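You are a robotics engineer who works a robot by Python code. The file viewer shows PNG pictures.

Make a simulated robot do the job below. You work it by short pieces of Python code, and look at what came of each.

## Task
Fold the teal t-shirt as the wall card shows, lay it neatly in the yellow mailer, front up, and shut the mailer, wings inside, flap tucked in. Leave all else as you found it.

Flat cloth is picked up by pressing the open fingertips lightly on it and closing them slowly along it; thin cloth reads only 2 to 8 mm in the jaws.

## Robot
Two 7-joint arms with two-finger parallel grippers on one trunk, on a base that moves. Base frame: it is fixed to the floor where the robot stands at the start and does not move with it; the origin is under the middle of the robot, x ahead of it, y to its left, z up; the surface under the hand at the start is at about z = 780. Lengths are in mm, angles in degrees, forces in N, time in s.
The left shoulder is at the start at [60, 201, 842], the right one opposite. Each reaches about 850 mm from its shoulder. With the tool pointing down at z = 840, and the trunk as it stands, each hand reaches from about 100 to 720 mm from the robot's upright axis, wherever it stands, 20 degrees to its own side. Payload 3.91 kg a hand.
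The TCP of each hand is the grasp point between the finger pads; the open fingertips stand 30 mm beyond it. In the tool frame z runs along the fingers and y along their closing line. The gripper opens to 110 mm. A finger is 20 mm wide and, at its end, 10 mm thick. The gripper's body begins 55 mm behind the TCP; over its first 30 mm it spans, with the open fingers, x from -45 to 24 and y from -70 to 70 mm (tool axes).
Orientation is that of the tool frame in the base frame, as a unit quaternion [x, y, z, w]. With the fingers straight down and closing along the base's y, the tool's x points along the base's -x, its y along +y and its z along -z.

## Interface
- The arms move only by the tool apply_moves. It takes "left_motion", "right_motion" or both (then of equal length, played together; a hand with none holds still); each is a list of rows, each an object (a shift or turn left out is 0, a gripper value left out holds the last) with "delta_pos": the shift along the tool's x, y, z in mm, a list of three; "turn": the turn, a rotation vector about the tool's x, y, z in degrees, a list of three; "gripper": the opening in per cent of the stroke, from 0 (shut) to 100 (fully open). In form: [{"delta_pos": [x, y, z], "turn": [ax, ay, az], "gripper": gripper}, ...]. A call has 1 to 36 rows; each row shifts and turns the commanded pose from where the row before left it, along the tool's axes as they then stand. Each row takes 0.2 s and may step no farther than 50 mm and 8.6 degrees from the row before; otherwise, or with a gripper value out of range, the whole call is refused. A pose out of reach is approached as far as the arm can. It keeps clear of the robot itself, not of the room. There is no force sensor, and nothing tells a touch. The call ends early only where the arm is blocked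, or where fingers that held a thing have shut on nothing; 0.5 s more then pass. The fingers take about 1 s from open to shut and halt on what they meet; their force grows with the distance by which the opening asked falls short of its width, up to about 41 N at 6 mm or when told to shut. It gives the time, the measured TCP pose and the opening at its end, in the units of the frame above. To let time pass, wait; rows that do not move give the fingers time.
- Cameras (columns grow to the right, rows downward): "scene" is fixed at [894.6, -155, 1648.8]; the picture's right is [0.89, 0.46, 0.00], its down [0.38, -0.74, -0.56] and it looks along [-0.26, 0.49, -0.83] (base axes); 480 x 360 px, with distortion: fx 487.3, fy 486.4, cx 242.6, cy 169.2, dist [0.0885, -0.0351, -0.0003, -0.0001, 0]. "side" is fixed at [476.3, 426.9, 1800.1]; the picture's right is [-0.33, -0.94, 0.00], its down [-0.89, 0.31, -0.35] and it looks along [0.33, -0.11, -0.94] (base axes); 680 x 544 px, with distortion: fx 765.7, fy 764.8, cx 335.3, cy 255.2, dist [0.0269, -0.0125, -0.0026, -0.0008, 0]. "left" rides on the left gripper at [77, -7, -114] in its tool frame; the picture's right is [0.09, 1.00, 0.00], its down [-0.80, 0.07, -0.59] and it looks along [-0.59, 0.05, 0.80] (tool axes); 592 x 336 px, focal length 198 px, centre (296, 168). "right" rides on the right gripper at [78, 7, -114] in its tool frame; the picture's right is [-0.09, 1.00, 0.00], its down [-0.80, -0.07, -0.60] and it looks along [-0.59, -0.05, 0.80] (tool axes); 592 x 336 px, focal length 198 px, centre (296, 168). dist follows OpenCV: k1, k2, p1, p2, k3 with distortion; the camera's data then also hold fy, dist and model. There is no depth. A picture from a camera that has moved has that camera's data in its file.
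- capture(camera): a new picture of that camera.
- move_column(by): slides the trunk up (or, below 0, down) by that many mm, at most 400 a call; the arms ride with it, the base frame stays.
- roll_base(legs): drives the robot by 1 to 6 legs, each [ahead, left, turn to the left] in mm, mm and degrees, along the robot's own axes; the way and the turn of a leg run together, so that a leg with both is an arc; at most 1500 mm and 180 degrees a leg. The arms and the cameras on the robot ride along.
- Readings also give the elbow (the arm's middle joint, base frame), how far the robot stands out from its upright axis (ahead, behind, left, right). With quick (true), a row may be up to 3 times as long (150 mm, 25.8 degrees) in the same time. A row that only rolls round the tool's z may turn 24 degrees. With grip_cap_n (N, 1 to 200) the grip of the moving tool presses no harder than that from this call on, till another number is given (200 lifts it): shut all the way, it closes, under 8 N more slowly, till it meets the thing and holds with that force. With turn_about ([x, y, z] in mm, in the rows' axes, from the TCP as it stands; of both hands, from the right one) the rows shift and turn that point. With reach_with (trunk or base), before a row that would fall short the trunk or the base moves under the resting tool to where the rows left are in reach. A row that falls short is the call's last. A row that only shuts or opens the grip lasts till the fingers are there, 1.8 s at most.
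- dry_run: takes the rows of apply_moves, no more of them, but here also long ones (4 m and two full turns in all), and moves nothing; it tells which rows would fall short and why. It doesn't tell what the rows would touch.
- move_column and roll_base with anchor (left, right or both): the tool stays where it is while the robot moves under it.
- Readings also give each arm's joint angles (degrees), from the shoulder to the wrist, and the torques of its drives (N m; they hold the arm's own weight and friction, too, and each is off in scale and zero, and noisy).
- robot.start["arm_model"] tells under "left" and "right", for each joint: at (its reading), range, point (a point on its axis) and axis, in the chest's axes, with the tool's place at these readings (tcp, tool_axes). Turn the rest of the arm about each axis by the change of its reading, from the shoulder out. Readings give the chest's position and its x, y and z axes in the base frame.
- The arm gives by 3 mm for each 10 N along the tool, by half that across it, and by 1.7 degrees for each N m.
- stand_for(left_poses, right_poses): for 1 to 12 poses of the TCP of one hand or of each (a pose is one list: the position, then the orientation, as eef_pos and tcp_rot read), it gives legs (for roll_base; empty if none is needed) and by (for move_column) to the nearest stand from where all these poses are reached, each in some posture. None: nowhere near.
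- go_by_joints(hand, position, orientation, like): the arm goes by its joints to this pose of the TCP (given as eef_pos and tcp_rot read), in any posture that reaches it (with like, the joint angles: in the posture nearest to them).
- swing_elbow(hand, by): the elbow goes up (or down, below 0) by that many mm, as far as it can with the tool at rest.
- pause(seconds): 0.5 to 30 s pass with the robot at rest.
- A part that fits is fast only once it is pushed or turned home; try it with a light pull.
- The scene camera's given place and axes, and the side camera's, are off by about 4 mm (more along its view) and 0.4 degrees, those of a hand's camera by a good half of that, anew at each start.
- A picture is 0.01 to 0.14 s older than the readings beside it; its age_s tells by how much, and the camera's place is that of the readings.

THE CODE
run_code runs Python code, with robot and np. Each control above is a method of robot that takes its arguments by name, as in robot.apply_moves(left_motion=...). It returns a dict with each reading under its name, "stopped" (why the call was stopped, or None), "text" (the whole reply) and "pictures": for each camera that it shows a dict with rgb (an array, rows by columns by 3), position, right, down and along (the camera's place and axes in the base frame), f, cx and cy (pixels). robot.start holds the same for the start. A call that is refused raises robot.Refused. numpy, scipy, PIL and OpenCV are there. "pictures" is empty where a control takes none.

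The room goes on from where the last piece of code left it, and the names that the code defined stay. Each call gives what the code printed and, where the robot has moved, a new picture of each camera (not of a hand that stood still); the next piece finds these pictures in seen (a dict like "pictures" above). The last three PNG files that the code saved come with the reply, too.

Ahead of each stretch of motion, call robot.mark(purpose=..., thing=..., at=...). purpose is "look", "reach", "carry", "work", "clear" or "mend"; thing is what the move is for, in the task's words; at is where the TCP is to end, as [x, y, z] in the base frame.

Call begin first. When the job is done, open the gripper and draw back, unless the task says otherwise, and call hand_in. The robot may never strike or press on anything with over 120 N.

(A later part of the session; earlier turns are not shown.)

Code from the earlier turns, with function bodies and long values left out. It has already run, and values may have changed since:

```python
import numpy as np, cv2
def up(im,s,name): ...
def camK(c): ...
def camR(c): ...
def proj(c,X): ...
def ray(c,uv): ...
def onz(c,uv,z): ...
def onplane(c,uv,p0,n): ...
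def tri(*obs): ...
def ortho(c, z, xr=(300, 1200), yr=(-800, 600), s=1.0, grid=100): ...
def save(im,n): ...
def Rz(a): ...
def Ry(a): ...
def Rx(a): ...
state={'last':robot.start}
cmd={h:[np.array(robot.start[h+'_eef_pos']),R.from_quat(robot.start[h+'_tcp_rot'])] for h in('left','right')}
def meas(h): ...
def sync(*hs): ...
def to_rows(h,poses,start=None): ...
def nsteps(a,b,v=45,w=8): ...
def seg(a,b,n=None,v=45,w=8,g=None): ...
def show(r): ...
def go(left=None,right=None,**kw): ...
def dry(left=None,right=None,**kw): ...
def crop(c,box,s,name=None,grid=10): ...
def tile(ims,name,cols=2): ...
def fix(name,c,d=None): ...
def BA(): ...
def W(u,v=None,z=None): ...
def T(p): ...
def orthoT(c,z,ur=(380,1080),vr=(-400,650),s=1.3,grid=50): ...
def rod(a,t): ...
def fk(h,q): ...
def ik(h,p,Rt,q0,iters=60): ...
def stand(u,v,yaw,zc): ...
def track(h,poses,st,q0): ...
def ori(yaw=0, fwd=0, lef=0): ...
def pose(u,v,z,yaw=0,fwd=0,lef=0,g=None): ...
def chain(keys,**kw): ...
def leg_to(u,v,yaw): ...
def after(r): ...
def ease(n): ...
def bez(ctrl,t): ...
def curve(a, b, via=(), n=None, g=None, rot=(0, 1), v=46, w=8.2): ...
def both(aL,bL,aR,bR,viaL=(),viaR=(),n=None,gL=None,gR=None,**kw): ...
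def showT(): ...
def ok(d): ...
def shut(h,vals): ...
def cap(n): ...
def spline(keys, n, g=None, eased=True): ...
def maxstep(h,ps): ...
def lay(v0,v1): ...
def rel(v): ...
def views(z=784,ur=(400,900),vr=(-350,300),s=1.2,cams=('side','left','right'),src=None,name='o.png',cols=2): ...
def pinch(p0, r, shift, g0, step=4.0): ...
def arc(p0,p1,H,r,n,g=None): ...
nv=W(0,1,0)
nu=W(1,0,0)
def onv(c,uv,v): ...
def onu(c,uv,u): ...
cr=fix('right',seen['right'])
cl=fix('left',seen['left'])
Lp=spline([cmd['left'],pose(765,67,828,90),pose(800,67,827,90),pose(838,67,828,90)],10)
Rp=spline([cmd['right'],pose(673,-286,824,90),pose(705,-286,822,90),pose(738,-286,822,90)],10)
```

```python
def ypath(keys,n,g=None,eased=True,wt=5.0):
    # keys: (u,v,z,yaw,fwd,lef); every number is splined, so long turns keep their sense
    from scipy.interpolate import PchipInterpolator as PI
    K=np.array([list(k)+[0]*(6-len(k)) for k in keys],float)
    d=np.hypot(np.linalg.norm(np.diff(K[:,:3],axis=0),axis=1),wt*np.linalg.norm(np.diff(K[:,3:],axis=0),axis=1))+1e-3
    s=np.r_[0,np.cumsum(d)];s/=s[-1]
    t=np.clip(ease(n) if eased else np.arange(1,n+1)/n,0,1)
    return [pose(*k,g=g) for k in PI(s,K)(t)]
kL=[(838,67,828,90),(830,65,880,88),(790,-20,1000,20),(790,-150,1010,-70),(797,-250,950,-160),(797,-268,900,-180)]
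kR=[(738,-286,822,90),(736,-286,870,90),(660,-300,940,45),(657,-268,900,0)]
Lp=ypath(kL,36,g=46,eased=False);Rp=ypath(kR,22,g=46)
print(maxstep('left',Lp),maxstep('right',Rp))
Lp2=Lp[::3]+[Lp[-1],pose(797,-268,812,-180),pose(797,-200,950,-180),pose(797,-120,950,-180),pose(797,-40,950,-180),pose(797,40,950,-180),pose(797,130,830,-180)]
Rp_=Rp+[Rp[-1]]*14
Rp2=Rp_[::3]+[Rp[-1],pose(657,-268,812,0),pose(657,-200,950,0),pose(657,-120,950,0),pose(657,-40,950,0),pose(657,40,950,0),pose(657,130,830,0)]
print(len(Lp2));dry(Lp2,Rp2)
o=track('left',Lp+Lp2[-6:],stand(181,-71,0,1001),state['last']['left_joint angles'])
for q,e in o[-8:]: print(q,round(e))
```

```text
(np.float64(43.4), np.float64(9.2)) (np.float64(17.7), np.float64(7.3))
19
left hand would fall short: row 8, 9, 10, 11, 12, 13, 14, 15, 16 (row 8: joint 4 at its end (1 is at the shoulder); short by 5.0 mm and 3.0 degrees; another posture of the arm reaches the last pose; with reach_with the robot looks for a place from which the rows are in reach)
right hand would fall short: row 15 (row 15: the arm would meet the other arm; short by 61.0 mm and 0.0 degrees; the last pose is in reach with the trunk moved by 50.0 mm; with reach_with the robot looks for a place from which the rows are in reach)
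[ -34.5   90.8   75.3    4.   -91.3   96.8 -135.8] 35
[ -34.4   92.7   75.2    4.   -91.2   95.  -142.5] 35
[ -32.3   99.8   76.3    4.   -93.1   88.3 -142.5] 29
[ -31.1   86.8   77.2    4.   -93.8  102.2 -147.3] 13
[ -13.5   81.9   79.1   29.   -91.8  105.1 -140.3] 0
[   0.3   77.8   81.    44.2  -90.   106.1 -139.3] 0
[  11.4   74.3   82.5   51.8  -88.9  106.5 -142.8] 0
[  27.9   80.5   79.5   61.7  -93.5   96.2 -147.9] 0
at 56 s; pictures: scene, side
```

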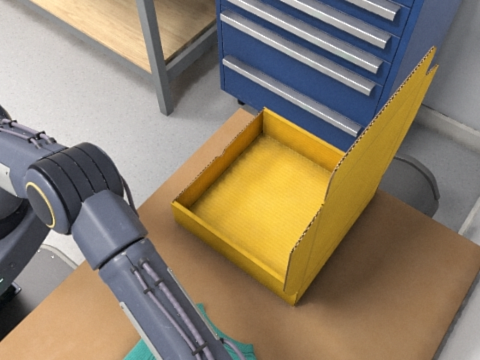

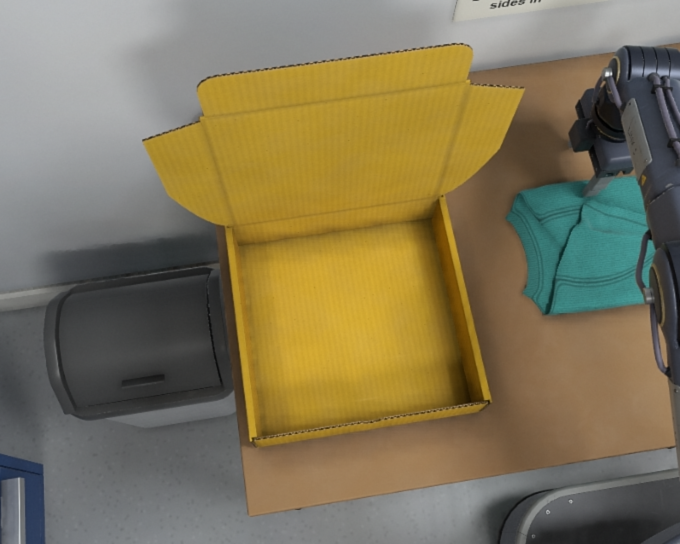

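```python
kL=[(838,67,828,90),(834,66,858,90),(780,56,885,90),(728,50,865,90)]
kR=[(738,-286,822,90),(737,-283,850,90),(732,-255,875,90),(728,-235,865,90)]
Lp=ypath(kL,8,g=82);Rp=ypath(kR,8,g=82)
Lp[0]=Lp[0][:2]+(62,);Rp[0]=Rp[0][:2]+(62,);Lp[1]=Lp[1][:2]+(62,);Rp[1]=Rp[1][:2]+(62,)
robot.mark(purpose='reach',thing='teal t-shirt: folded strip',at=list(W(728,50,815)))
if ok(dry(Lp,Rp)):
    go(Lp,Rp);showT();views(z=787,cams=('side','left','right'),ur=(550,900),s=1.25)
```

```text
every row is in reach
t 58.4 stopped: None | base [159.2, -100.7, -10.3] chest [166.3, -101.1, 1000.3] out [610.0, 290.0, 290.0, 310.0]
  left [725.1 -79.7 866. ] err [-0.2  0.   1. ] rot err 0.3 w 90.8 J [-14.9, 47.4, -5.0, 80.1, -19.3, 58.1, 112.4] T [-5.93, -20.67, 2.88, -6.38, 0.12, -0.19, -0.17] elb [499.0, 62.0, 1237.0]
  right [ 675.6 -359.9  865.1] err [0.7 0.3 0.1] rot err 0.2 w 90.0 J [-9.6, 45.2, -4.1, 81.1, -20.1, 57.8, -71.9] T [-6.54, -15.03, 2.95, -5.49, 0.2, -0.07, 0.04] elb [412.0, -395.0, 1238.0]
   left table axes [727.8  50.  866. ] tip [727.7  50.1 836. ]
   right table axes [ 728.7 -234.6  865.1] tip [ 728.6 -234.5  835.1]
at 58 s; pictures: scene, right, left, side, o.png
```

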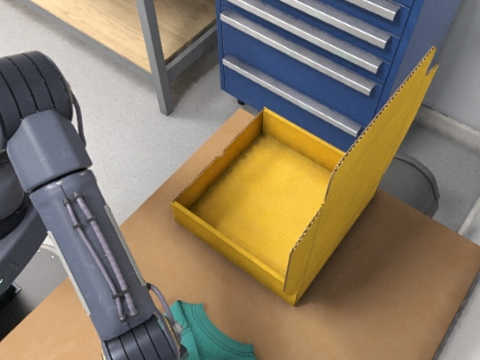

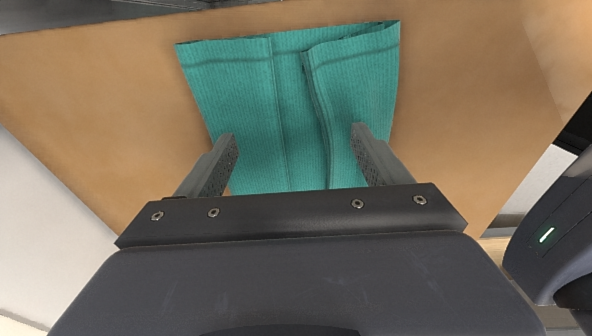

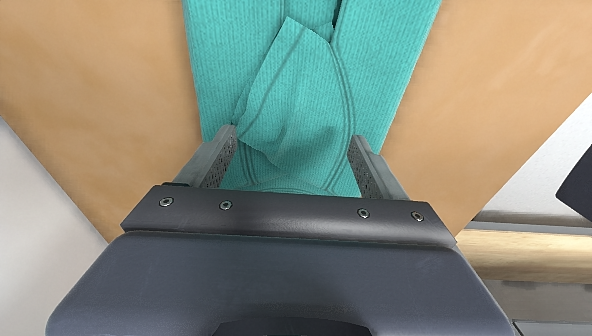

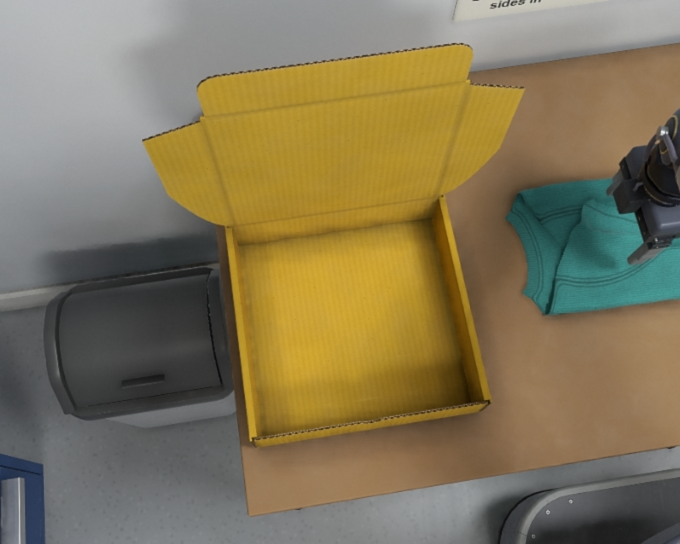

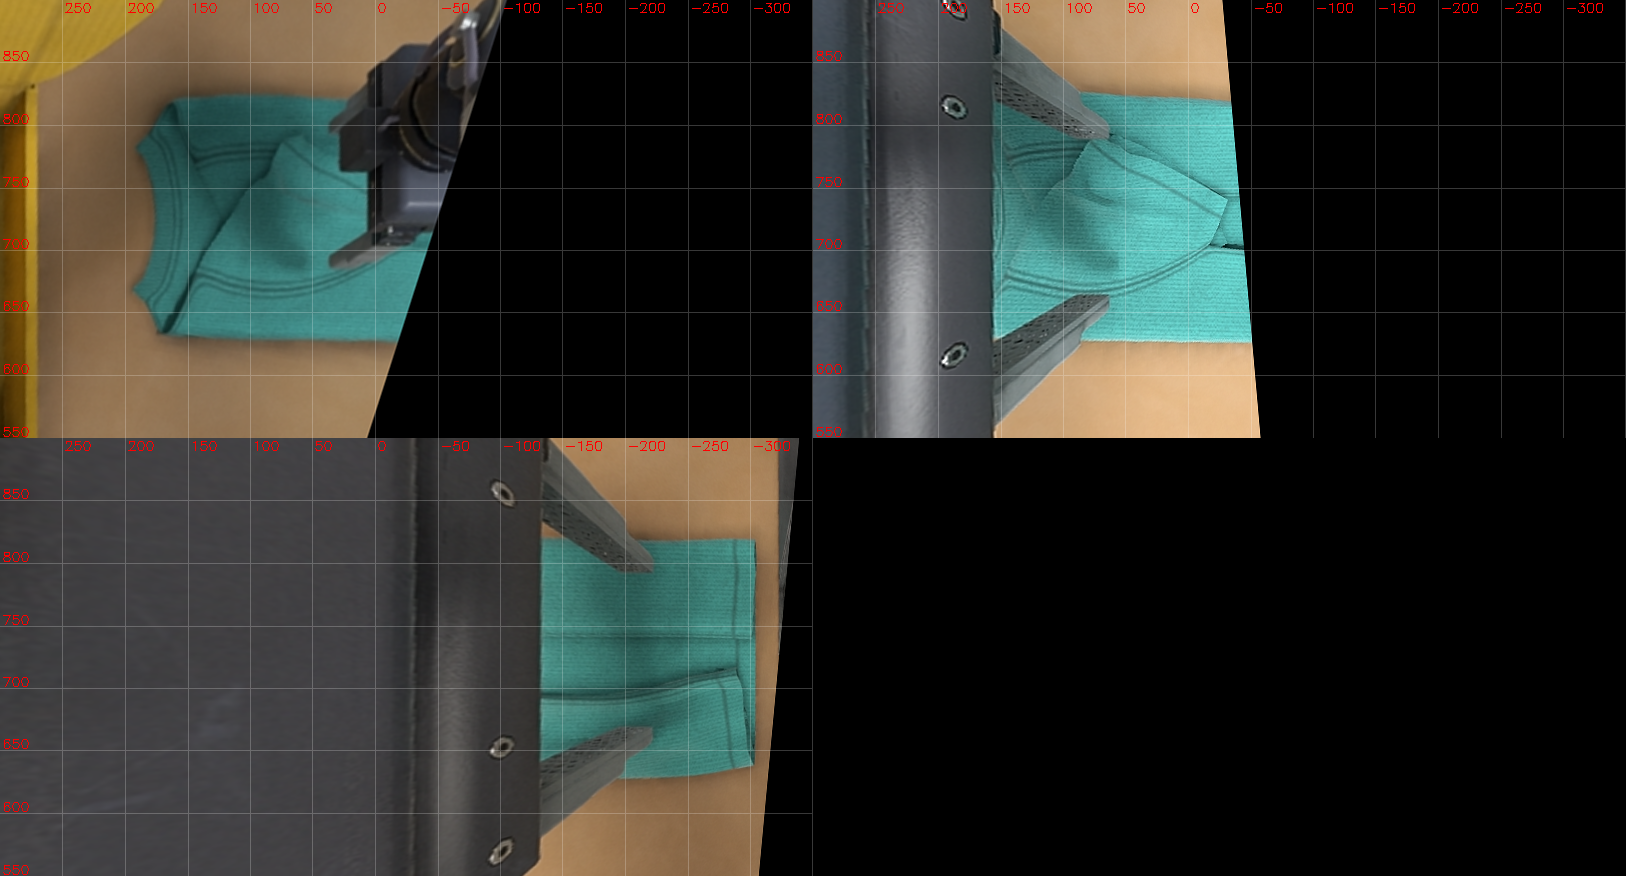

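```python
S6=dict(seen)
def turn_strip(vline,n,mL=66,mR=-192,zL=814.5,zR=812,uhem=396,t0=0,t1=1):
    c0=np.array([726.,-55]);c1=np.array([uhem+248.,vline]);Lp=[];Rp=[]
    for s in t0+(t1-t0)*ease(n):
        a=-90*s;c=c0+(c1-c0)*np.array([s**1.6,s])
        for o,m,z in((Lp,mL,zL),(Rp,mR,zR)):
            p=c+Rz(a).apply([1,m+55,0])[:2];o.append(pose(p[0],p[1],z,90+a))
    return Lp,Rp
for vl in (40,0,-40):
    Lp,Rp=turn_strip(vl,20);print(vl,T(Lp[-1][0]),T(Rp[-1][0]))
    dry([pose(727,66,815,90)]+Lp,[pose(727,-192,815,90)]+Rp)
```

```text
40 [765.   39.  814.5] [507.  39. 812.]
every row is in reach
0 [765.   -1.  814.5] [507.  -1. 812.]
every row is in reach
-40 [765.  -41.  814.5] [507. -41. 812.]
every row is in reach
at 58 s; pictures: scene, side
```

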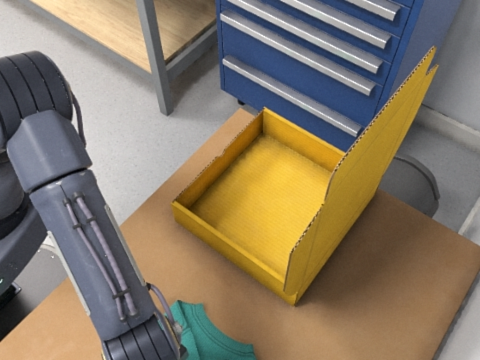

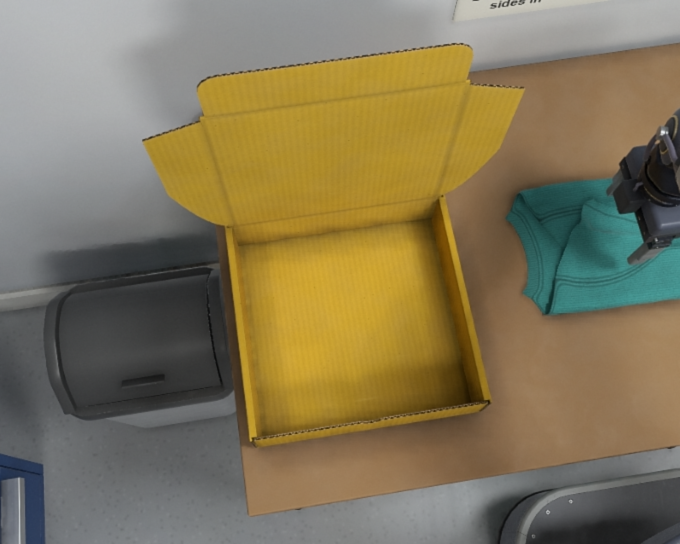

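```python
Lp,Rp=both(cmd['left'],pose(727,66,814.5,90),cmd['right'],pose(727,-192,812,90),[(727,66,850)],[(727,-192,860)],n=6)
go(Lp,Rp);showT()
robot.mark(purpose='work',thing='teal t-shirt: slide the strip round, hem toward me',at=list(W(507,39,812)))
Lp,Rp=turn_strip(40,7,t1=.25)
go(Lp,Rp);showT();views(z=787,cams=('side','left','right'),ur=(500,900),s=1.25)
```

```text
t 60.0 stopped: None | base [159.2, -100.7, -10.3] chest [166.0, -100.9, 1000.5] out [610.0, 290.0, 290.0, 290.0]
  left [726.8 -63.5 816.5] err [-0.4  0.3  2. ] rot err 0.4 w 90.8 J [-12.1, 51.2, -6.3, 82.4, -19.8, 51.1, 111.1] T [-5.8, -17.88, 2.07, -4.77, 0.05, 0.21, -0.11] elb [516.0, 61.0, 1219.0]
  right [ 682.4 -317.2  814.6] err [0.9 0.5 2.6] rot err 0.2 w 90.0 J [-12.3, 52.4, -4.3, 81.2, -21.0, 51.7, -66.4] T [-5.28, -13.1, 2.0, -4.76, 0.28, 0.07, -0.05] elb [441.0, -373.0, 1214.0]
   left table axes [726.6  66.2 816.5] tip [726.6  66.4 786.5]
   right table axes [ 727.8 -191.3  814.6] tip [ 727.8 -191.3  784.6]
t 61.8 stopped: None | base [159.2, -100.7, -10.3] chest [166.1, -100.7, 1001.4] out [650.0, 290.0, 300.0, 290.0]
  left [766.1 -55.9 816.7] err [-0.3  0.6  2.2] rot err 0.4 w 90.5 J [-6.4, 55.2, -0.9, 72.2, -23.2, 57.0, 87.4] T [-6.54, -20.62, 2.95, -5.97, -0.1, -0.42, -0.12] elb [537.0, 74.0, 1193.0]
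  right [ 628.7 -273.9  814.6] err [ 1.7 -0.3  2.6] rot err 0.5 w 90.0 J [-23.2, 48.4, -11.7, 94.9, -15.6, 43.1, -40.9] T [-5.34, -11.68, 2.34, -3.31, 0.45, 0.12, 0.04] elb [418.0, -335.0, 1246.0]
   left table axes [763.9  80.6 816.7] tip [763.9  80.7 786.7]
   right table axes [ 667.3 -158.2  814.6] tip [ 667.5 -158.1  784.6]
at 62 s; pictures: scene, right, left, side, o.png
```

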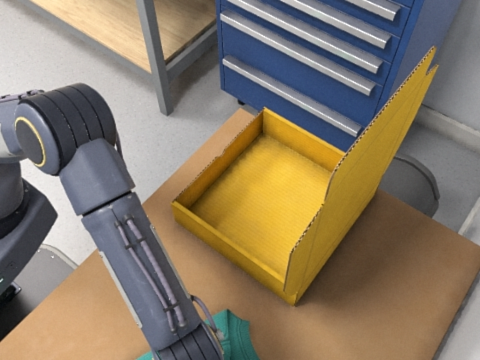

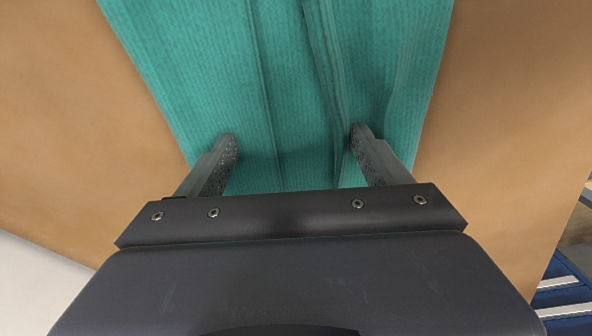

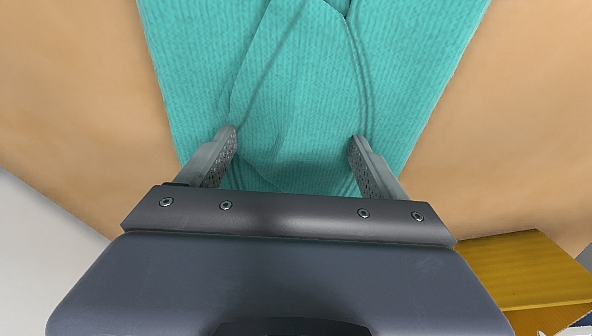

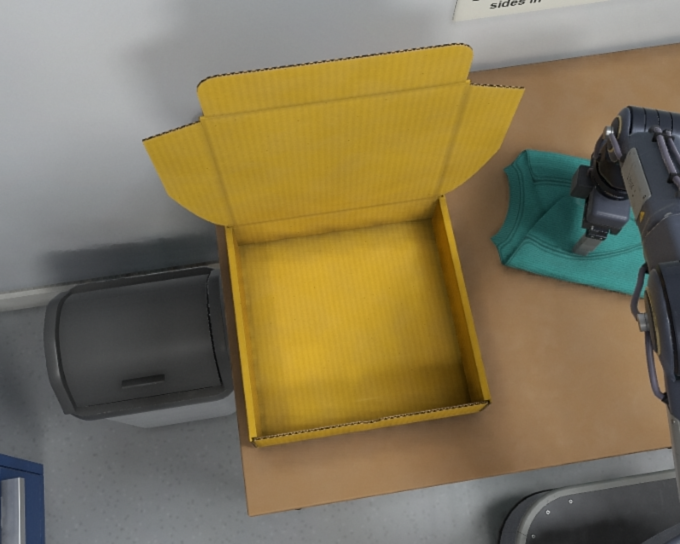

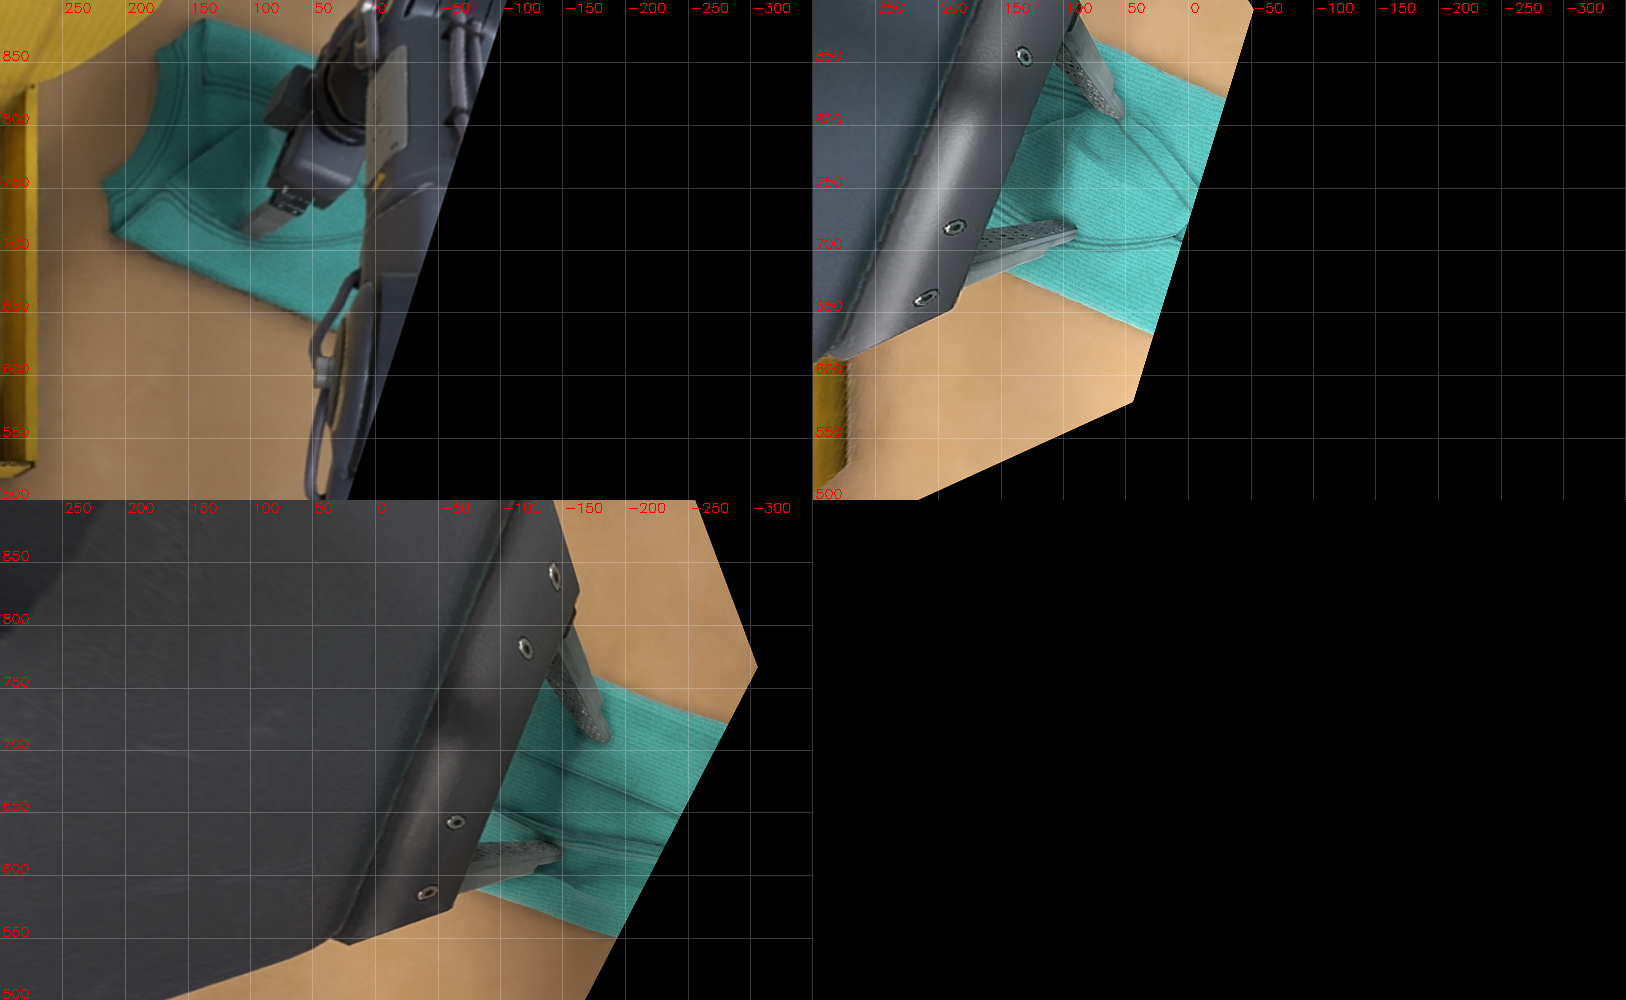

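```python
Lp,Rp=turn_strip(40,20,t0=.25)
if ok(dry(Lp,Rp)):
    go(Lp,Rp);showT();views(z=787,cams=('side','left','right','scene'),ur=(350,950),vr=(-200,300),s=1.1)
```

```text
every row is in reach
t 66.2 stopped: None | base [159.2, -100.7, -10.3] chest [165.7, -100.1, 1001.8] out [640.0, 290.0, 320.0, 300.0]
  left [760.4 -96.2 816.5] err [0.6 0.9 2. ] rot err 0.4 w 90.8 J [-3.1, 58.4, 12.7, 70.3, -35.7, 60.7, 30.6] T [-7.31, -19.82, 4.42, -4.55, 0.27, -0.01, -0.18] elb [550.0, 81.0, 1174.0]
  right [506.7 -51.5 814.5] err [ 0.8 -0.1  2.5] rot err 0.3 w 90.0 J [-66.3, 57.6, -23.9, 102.0, 11.1, 39.2, 40.3] T [-3.54, -11.19, 0.74, -3.66, 0.54, -0.16, 0.07] elb [333.0, -149.0, 1262.0]
   left table axes [765.4  40.  816.5] tip [765.6  40.  786.5]
   right table axes [507.8  39.  814.5] tip [507.9  38.9 784.5]
at 67 s; pictures: scene, right, left, side, o.png
```

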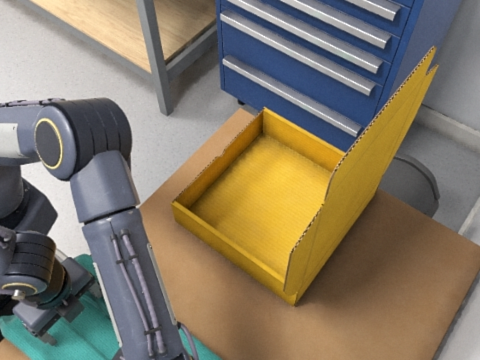

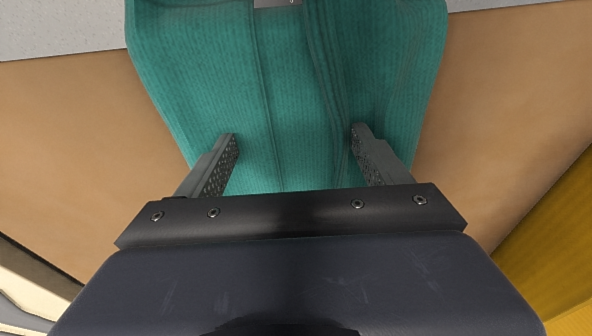

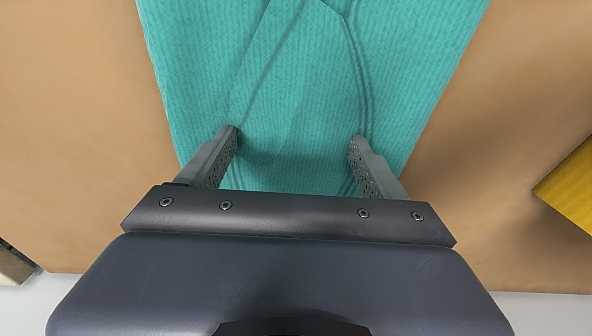

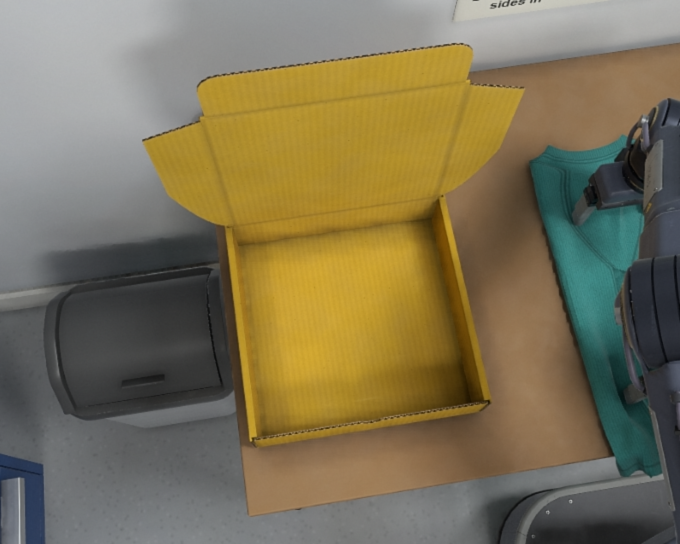

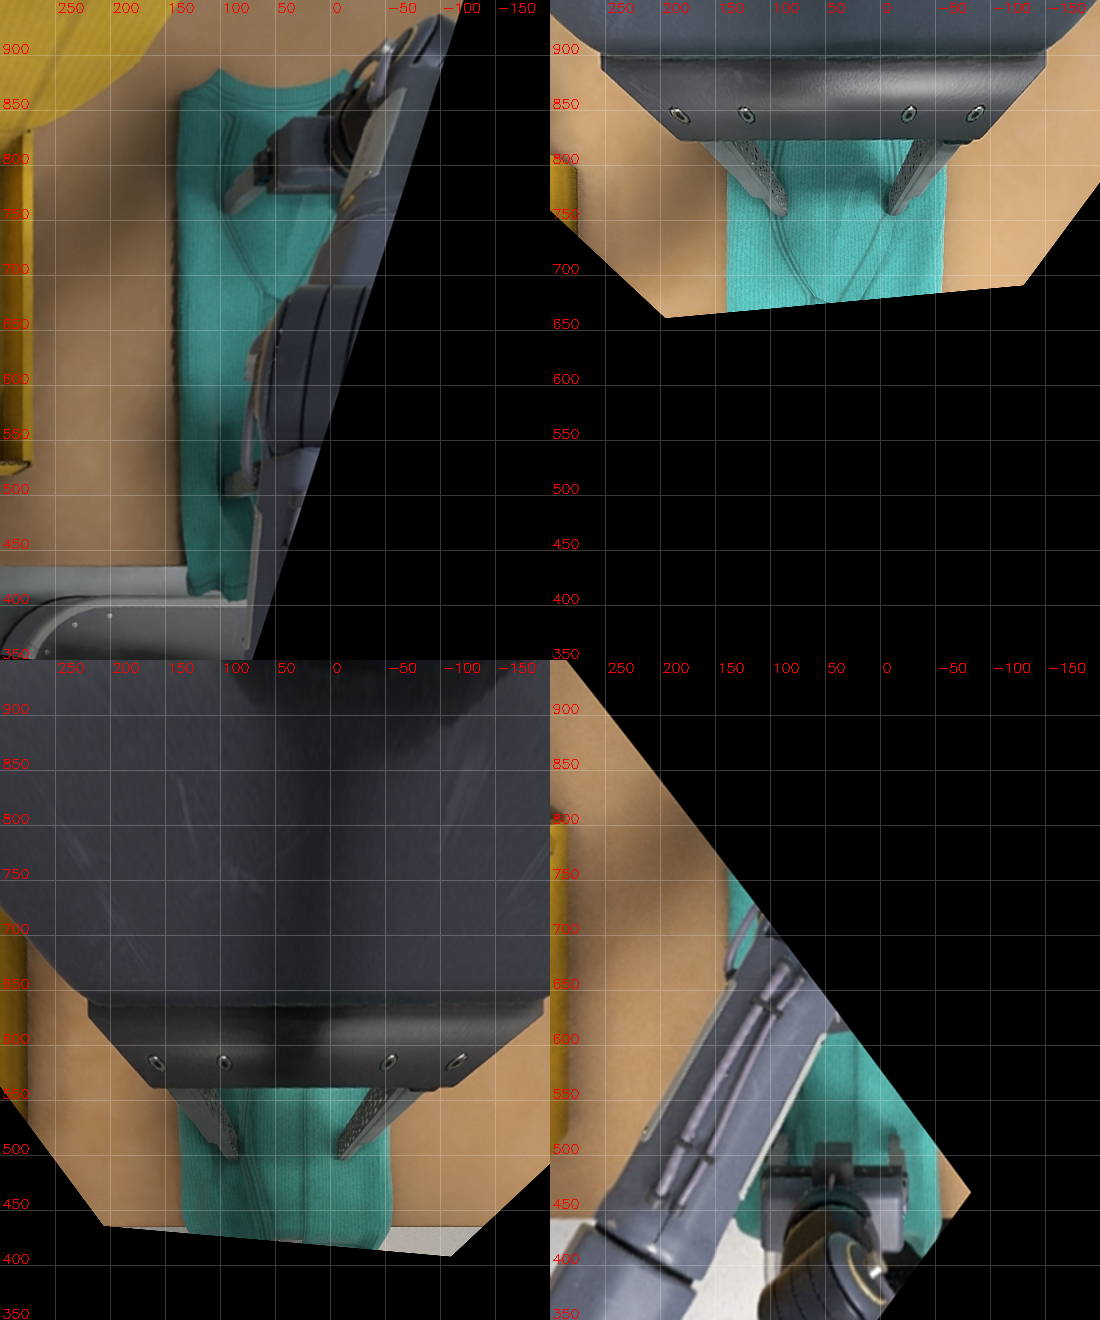

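```python
a=T(cmd['left'][0]);b=T(cmd['right'][0])
Lp=curve(cmd['left'],pose(a[0]+19,a[1],a[2],0),n=4);Rp=curve(cmd['right'],pose(b[0]+19,b[1],b[2],0),n=4)
go(Lp,Rp)
robot.mark(purpose='clear',thing='teal t-shirt',at=list(W(700,150,930)))
Lp=ypath([(a[0]+19,a[1],a[2],0),(a[0]+18,a[1]+1,850,0),(745,110,930,-35),(690,150,960,-70)],13)
Rp=ypath([(b[0]+19,b[1],b[2],0),(b[0]+19,b[1],850,0),(525,0,910,35),(530,-45,940,70)],13)
print(maxstep('left',Lp),maxstep('right',Rp))
if ok(dry(Lp,Rp)):
    go(Lp,Rp);showT();views(z=787,cams=('side','left','right','scene'),ur=(350,950),vr=(-200,300),s=1.1)
```

```text
t 68.2 stopped: None | base [159.2, -100.7, -10.3] chest [165.5, -100.1, 1001.8] out [660.0, 290.0, 320.0, 300.0]
  left [777.3 -99.3 816.7] err [-1.2  1.2  2.2] rot err 0.2 w 90.5 J [-3.2, 61.0, 12.8, 64.5, -35.0, 63.6, 28.3] T [-7.04, -22.02, 3.87, -5.46, -0.14, -0.63, -0.05] elb [557.0, 74.0, 1161.0]
  right [524.4 -53.2 814.6] err [-0.2  1.6  2.6] rot err 0.2 w 90.2 J [-64.1, 58.6, -23.9, 99.0, 10.7, 40.8, 39.0] T [-2.28, -12.18, -0.57, -4.45, 0.06, -0.04, -0.11] elb [344.0, -152.0, 1256.0]
(np.float64(24.1), np.float64(9.3)) (np.float64(20.6), np.float64(9.7))
every row is in reach
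Traceback (most recent call last):
  File "code33", line 10, in <module>
    go(Lp,Rp);showT();views(z=787,cams=('side','left','right','scene'),ur=(350,950),vr=(-200,300),s=1.1)
    ~~^^^^^^^
  File "code3", line 37, in go
    r=robot.apply_moves(**args,**kw);state['last']=r
Refused: row 6 steps farther than a row can; nothing moved
at 69 s; pictures: scene, right, left, side
```

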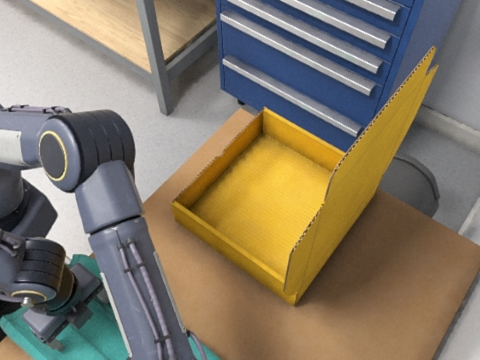

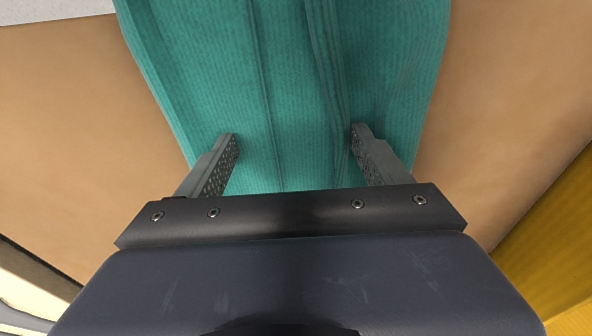

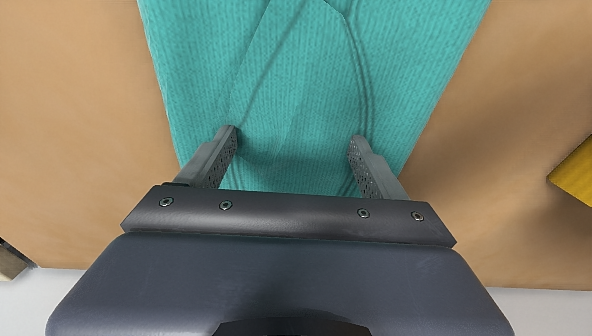

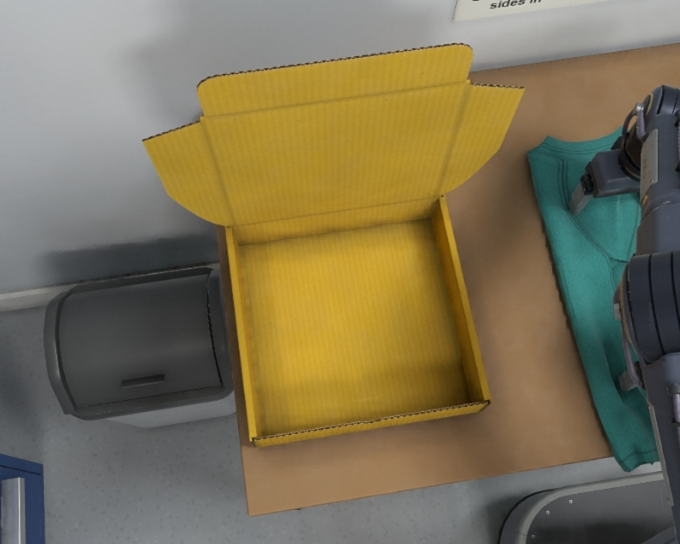

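```python
def tip(u,v,z,yaw=0,fwd=0,lef=0,g=None):
    r=ori(yaw,fwd,lef);return (W(u,v,z)-r.apply([0,0,30]),r,g)
for ub in (-60,-20,20):
 for zc in (880,1000):
  for h,v,y in(('left',104,-90),('right',-28,90)):
    keys=[tip(500,v,900,y,0),tip(385,v,795,y,68),tip(431,v,781,y,68),tip(ub+300,v,930,y,30),tip(500,v,930,y,10),tip(630,v,795,y,0)]
    q=np.array([-10,30,-8,100,-20,50,-75.]);s=''
    for a,b in zip([keys[0]]+keys[:-1],keys):
        o=track(h,seg(a,b,v=40),stand(ub+6,38,0,zc),q);q=o[-1][0];s+='|%s e%.0f'%(' '.join('%d'%x for x in q),max(x[1] for x in o))
    print(ub,zc,h[0],s)
```

```text
-60 880 l |-24 43 -3 56 -16 88 -66 e0|-59 40 -23 142 -136 58 80 e0|-53 44 -25 135 -143 55 81 e0|-87 -6 -24 123 -40 70 -15 e0|-44 39 -34 64 0 77 -74 e0|-18 76 -28 11 8 96 -78 e9
-60 880 r |-25 43 -3 56 -16 88 -65 e0|-60 40 -24 142 -135 58 80 e0|-53 44 -25 135 -142 55 81 e0|-88 -5 -25 123 -40 70 -15 e0|-44 39 -34 63 0 77 -74 e0|-18 77 -29 11 8 96 -78 e9
-60 1000 l |-21 47 -4 70 -16 69 -64 e0|-99 110 -54 136 15 -40 -6 e0|-90 113 -59 129 13 -40 -6 e0|-122 16 -73 140 -36 34 -15 e0|-41 44 -33 79 0 57 -74 e0|-16 83 -26 20 6 82 -79 e0
-60 1000 r |-21 47 -4 70 -16 69 -64 e0|-99 111 -54 136 15 -39 -5 e0|-90 113 -59 128 12 -40 -5 e0|-121 16 -72 139 -36 34 -14 e0|-41 44 -32 79 0 57 -74 e0|-16 83 -26 19 6 82 -78 e0
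-20 880 l |-26 36 -3 68 -16 84 -62 e0|-61 39 -16 147 -128 64 80 e0|-54 43 -19 141 -138 61 81 e0|-78 -5 -16 123 -39 69 -16 e0|-46 32 -29 74 -7 74 -68 e0|-23 65 -24 35 2 85 -77 e0
-20 880 r |-27 36 -3 67 -16 84 -62 e0|-62 39 -16 147 -128 64 80 e0|-55 43 -20 141 -137 61 81 e0|-78 -5 -16 123 -39 69 -16 e0|-46 32 -29 74 -7 74 -68 e0|-23 65 -24 35 2 85 -77 e0
-20 1000 l |-23 42 -4 81 -17 64 -61 e0|-112 113 -48 141 15 -35 2 e0|-99 115 -53 134 15 -39 -2 e0|-122 16 -74 140 -35 34 -15 e0|-47 39 -35 88 0 54 -72 e0|-22 72 -27 44 7 69 -80 e0
-20 1000 r |-23 42 -4 81 -17 64 -61 e0|-112 114 -48 141 14 -35 3 e0|-100 115 -53 134 15 -38 -2 e0|-121 16 -72 139 -35 34 -15 e0|-47 39 -35 88 0 54 -72 e0|-23 72 -27 44 7 69 -79 e0
20 880 l |-28 30 -2 78 -16 81 -59 e0|-68 40 -11 150 -117 66 81 e11|-59 43 -17 147 -131 65 84 e0|-76 -5 -14 123 -39 69 -16 e0|-50 26 -28 83 -10 72 -64 e0|-28 57 -24 53 0 77 -76 e0
20 880 r |-29 30 -2 77 -16 81 -59 e0|-70 40 -13 150 -116 65 81 e10|-61 44 -18 146 -131 64 84 e0|-78 -5 -16 123 -39 69 -16 e0|-51 26 -30 82 -9 72 -64 e0|-28 57 -25 53 1 77 -76 e0
20 1000 l |-25 36 -4 90 -17 61 -58 e0|-124 112 -40 145 18 -29 6 e0|-109 114 -46 139 20 -36 -1 e0|-124 18 -77 140 -31 32 -19 e0|-53 35 -39 97 0 51 -70 e0|-27 66 -29 60 8 61 -80 e0
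20 1000 r |-25 37 -4 90 -18 61 -57 e0|-124 112 -40 144 18 -28 7 e0|-110 114 -46 139 19 -35 0 e0|-123 18 -75 139 -31 33 -19 e0|-54 35 -39 97 0 51 -70 e0|-27 66 -29 60 8 61 -80 e0
at 69 s; pictures: none, as the robot has not moved
```

```python
def shifted(ps,ub,vb,zc):
    x,y,_=state['last']['robot x, y, heading'];d=np.array([x,y,state['last']['chest position'][2]])-W(ub,vb,zc)
    return [(p[0]+d,p[1],None) for p in ps]
def foldkeys(v,y,ub,f): return [tip(500,v,920,y,0),tip(430,v,860,y,f/2),tip(390,v,781+40*np.cos(np.radians(f)),y,f),tip(431,v,781,y,f),tip(380,v,830,y,f*.8),tip(ub+300,v,930,y,30),tip(500,v,930,y,10),tip(630,v,795,y,0)]
for ub in (-50,-10):
  for zc in (820,900,1000):
    for f in (70,58):
        print(ub,zc,f,end=': ')
        Lp=shifted(foldkeys(104,-90,ub,f),ub,38,zc);Rp=shifted(foldkeys(-28,90,ub,f),ub,38,zc)
        L0=[pose(690,150,960,-70)];R0=[pose(530,-90,960,70)]
        dry(L0+Lp,R0+Rp)
```

```text
-50 820 70: left hand would fall short: row 9 (row 9: joint 4 at its end (1 is at the shoulder); short by 21.0 mm and 1.0 degrees; the last pose is in reach with the trunk moved by 100.0 mm; with reach_with the robot looks for a place from which the rows are in reach)
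right hand would fall short: row 9 (row 9: joint 4 at its end (1 is at the shoulder); short by 21.0 mm and 1.0 degrees; the last pose is in reach with the trunk moved by 50.0 mm; with reach_with the robot looks for a place from which the rows are in reach)
-50 820 58: left hand would fall short: row 9 (row 9: joint 4 at its end (1 is at the shoulder); short by 20.0 mm and 1.0 degrees; the last pose is in reach with the trunk moved by 100.0 mm; with reach_with the robot looks for a place from which the rows are in reach)
right hand would fall short: row 9 (row 9: joint 4 at its end (1 is at the shoulder); short by 21.0 mm and 1.0 degrees; the last pose is in reach with the trunk moved by 50.0 mm; with reach_with the robot looks for a place from which the rows are in reach)
-50 900 70: every row is in reach
-50 900 58: every row is in reach
-50 1000 70: left hand would fall short: row 4 (row 4: the arm would meet the other arm; short by 30.0 mm and 11.0 degrees; another posture of the arm reaches the last pose; with reach_with the robot looks for a place from which the rows are in reach)
-50 1000 58: every row is in reach
-10 820 70: every row is in reach
-10 820 58: every row is in reach
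-10 900 70: every row is in reach
-10 900 58: every row is in reach
-10 1000 70: left hand would fall short: row 5 (row 5: the arm would meet the other arm; short by 33.0 mm and 1.0 degrees; another posture of the arm reaches the last pose; with reach_with the robot looks for a place from which the rows are in reach)
-10 1000 58: left hand would fall short: row 5 (row 5: the arm would meet the other arm; short by 36.0 mm and 0.0 degrees; another posture of the arm reaches the last pose; with reach_with the robot looks for a place from which the rows are in reach)
at 69 s; pictures: scene, side
```

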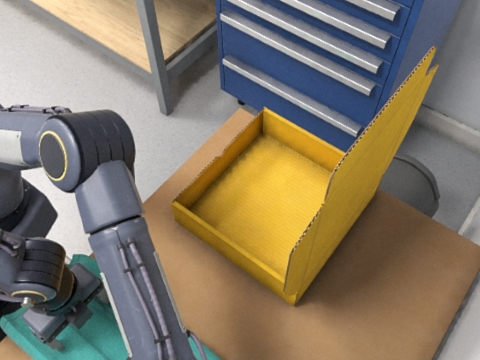

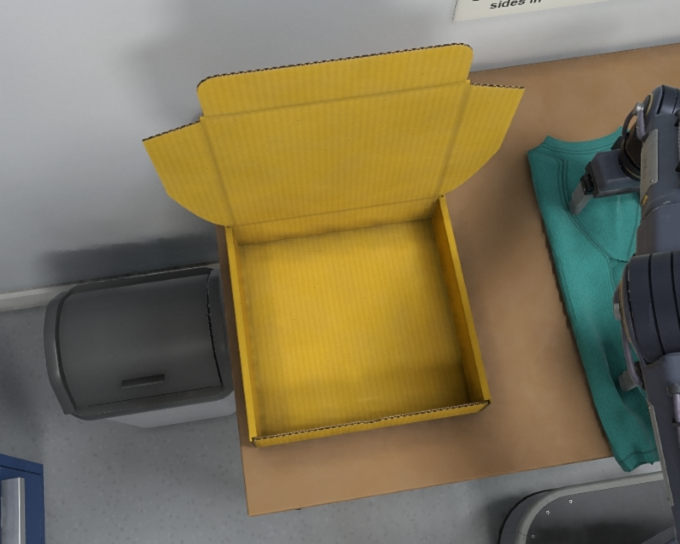

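```python
Lp=ypath([(a[0]+19,a[1],a[2],0),(a[0]+18,a[1]+1,850,0),(745,45,960,-40),(650,15,1030,-90)],18)
Rp=ypath([(b[0]+19,b[1],b[2],0),(b[0]+19,b[1],850,0),(560,-110,960,40),(650,-157,1030,90)],18)
print(maxstep('left',Lp),maxstep('right',Rp))
if ok(dry(Lp,Rp)):
    go(Lp,Rp);showT()
    robot.mark(purpose='reach',thing='teal t-shirt: hem',at=list(W(402,104,791)))
    after(robot.roll_base(legs=[leg_to(-35,38,0)]))
    after(robot.move_column(by=-115))
    views(z=785,cams=('side','left','right','scene'),ur=(350,950),vr=(-200,300),s=1.1)
```

```text
Traceback (most recent call last):
  File "code36", line 2, in <module>
    Lp=ypath([(a[0]+19,a[1],a[2],0),(a[0]+18,a[1]+1,850,0),(745,45,960,-40),(650,15,1030,-90)],18)
                                             ~~~~^~
TypeError: unsupported operand type(s) for +: 'scipy.spatial.transform._rotation.Rotation' and 'int'
at 69 s; pictures: none, as the robot has not moved
```

```python
def cur(h): return tuple(T(cmd[h][0]))
a=cur('left');b=cur('right')
Lp=ypath([a+(0,),(a[0]-1,a[1]+1,850,0),(745,45,960,-40),(650,15,1030,-90)],18)
Rp=ypath([b+(0,),(b[0],b[1],850,0),(560,-110,960,40),(650,-157,1030,90)],18)
print(maxstep('left',Lp),maxstep('right',Rp))
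if ok(dry(Lp,Rp)):
    go(Lp,Rp);showT()
    robot.mark(purpose='reach',thing='teal t-shirt: hem',at=list(W(402,104,791)))
    after(robot.roll_base(legs=[leg_to(-35,38,0)]))
    after(robot.move_column(by=-115))
    views(z=785,cams=('side','left','right','scene'),ur=(350,950),vr=(-200,300),s=1.1)
```

```text
(np.float64(19.1), np.float64(8.5)) (np.float64(33.4), np.float64(8.0))
every row is in reach
t 72.8 stopped: None | base [159.2, -100.7, -10.3] chest [165.8, -100.6, 1001.7] out [530.0, 290.0, 380.0, 300.0]
  left [ 641.8 -100.1 1030.9] err [-0.6  0.2  0.9] rot err 0.3 w 90.8 J [0.3, 32.7, 38.2, 83.8, -36.3, 83.9, -46.0] T [-5.66, -15.87, 5.61, -6.67, 0.09, 0.0, -0.13] elb [456.0, 151.0, 1269.0]
  right [ 612.2 -269.  1030.9] err [0.3 0.6 0.9] rot err 0.3 w 90.0 J [-36.4, 29.3, -16.8, 83.4, -11.1, 75.9, -65.5] T [-4.78, -10.39, 1.82, -5.98, 0.15, -0.07, 0.0] elb [316.0, -342.0, 1312.0]
   left table axes [ 649.4   15.1 1030.9] tip [ 649.5   15.2 1000.9]
   right table axes [ 650.2 -156.3 1030.9] tip [ 650.2 -156.5 1000.9]
t 74.6 stopped: None | base [-27.4, 42.6, -10.5] chest [-23.3, 41.8, 1001.6] out [530.0, 290.0, 380.0, 300.0]
  left [ 453.9   40.1 1029.9] err [0. 0. 0.] rot err 0.0 w 90.8 J [0.3, 32.9, 38.1, 83.6, -36.3, 84.0, -46.0] T [-5.63, -17.86, 5.96, -6.18, 0.14, 0.01, -0.04] elb [268.0, 292.0, 1268.0]
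  right [ 423.3 -128.8 1029.8] err [0. 0. 0.] rot err 0.0 w 90.0 J [-36.3, 29.4, -16.9, 83.3, -11.1, 75.9, -65.5] T [-5.6, -11.18, 1.75, -6.75, 0.25, 0.13, 0.02] elb [126.0, -199.0, 1312.0]
  base in table axes [-34.5  37.1] -0.3000000000000007 L [ 439.6  119.8 1029.9] R [ 439.4  -51.8 1029.8]
t 76.6 stopped: None | base [-27.4, 42.5, -10.5] chest [-24.2, 42.3, 886.5] out [530.0, 290.0, 380.0, 300.0]
  left [452.2  40.1 916.1] err [0. 0. 0.] rot err 0.0 w 90.8 J [0.0, 32.7, 37.9, 83.6, -36.2, 84.0, -46.0] T [-4.74, -16.05, 5.29, -6.35, -0.14, -0.25, -0.07] elb [267.0, 292.0, 1154.0]
  right [ 422.1 -128.1  916.5] err [0. 0. 0.] rot err 0.0 w 90.0 J [-36.5, 29.3, -17.0, 83.2, -11.0, 76.0, -65.5] T [-4.7, -9.59, 1.94, -6.51, 0.28, 0.0, -0.03] elb [125.0, -199.0, 1197.0]
  base in table axes [-34.5  37. ] -0.3000000000000007 L [438.  119.5 916.1] R [438.1 -51.3 916.5]
at 77 s; pictures: scene, right, left, side, o.png
```

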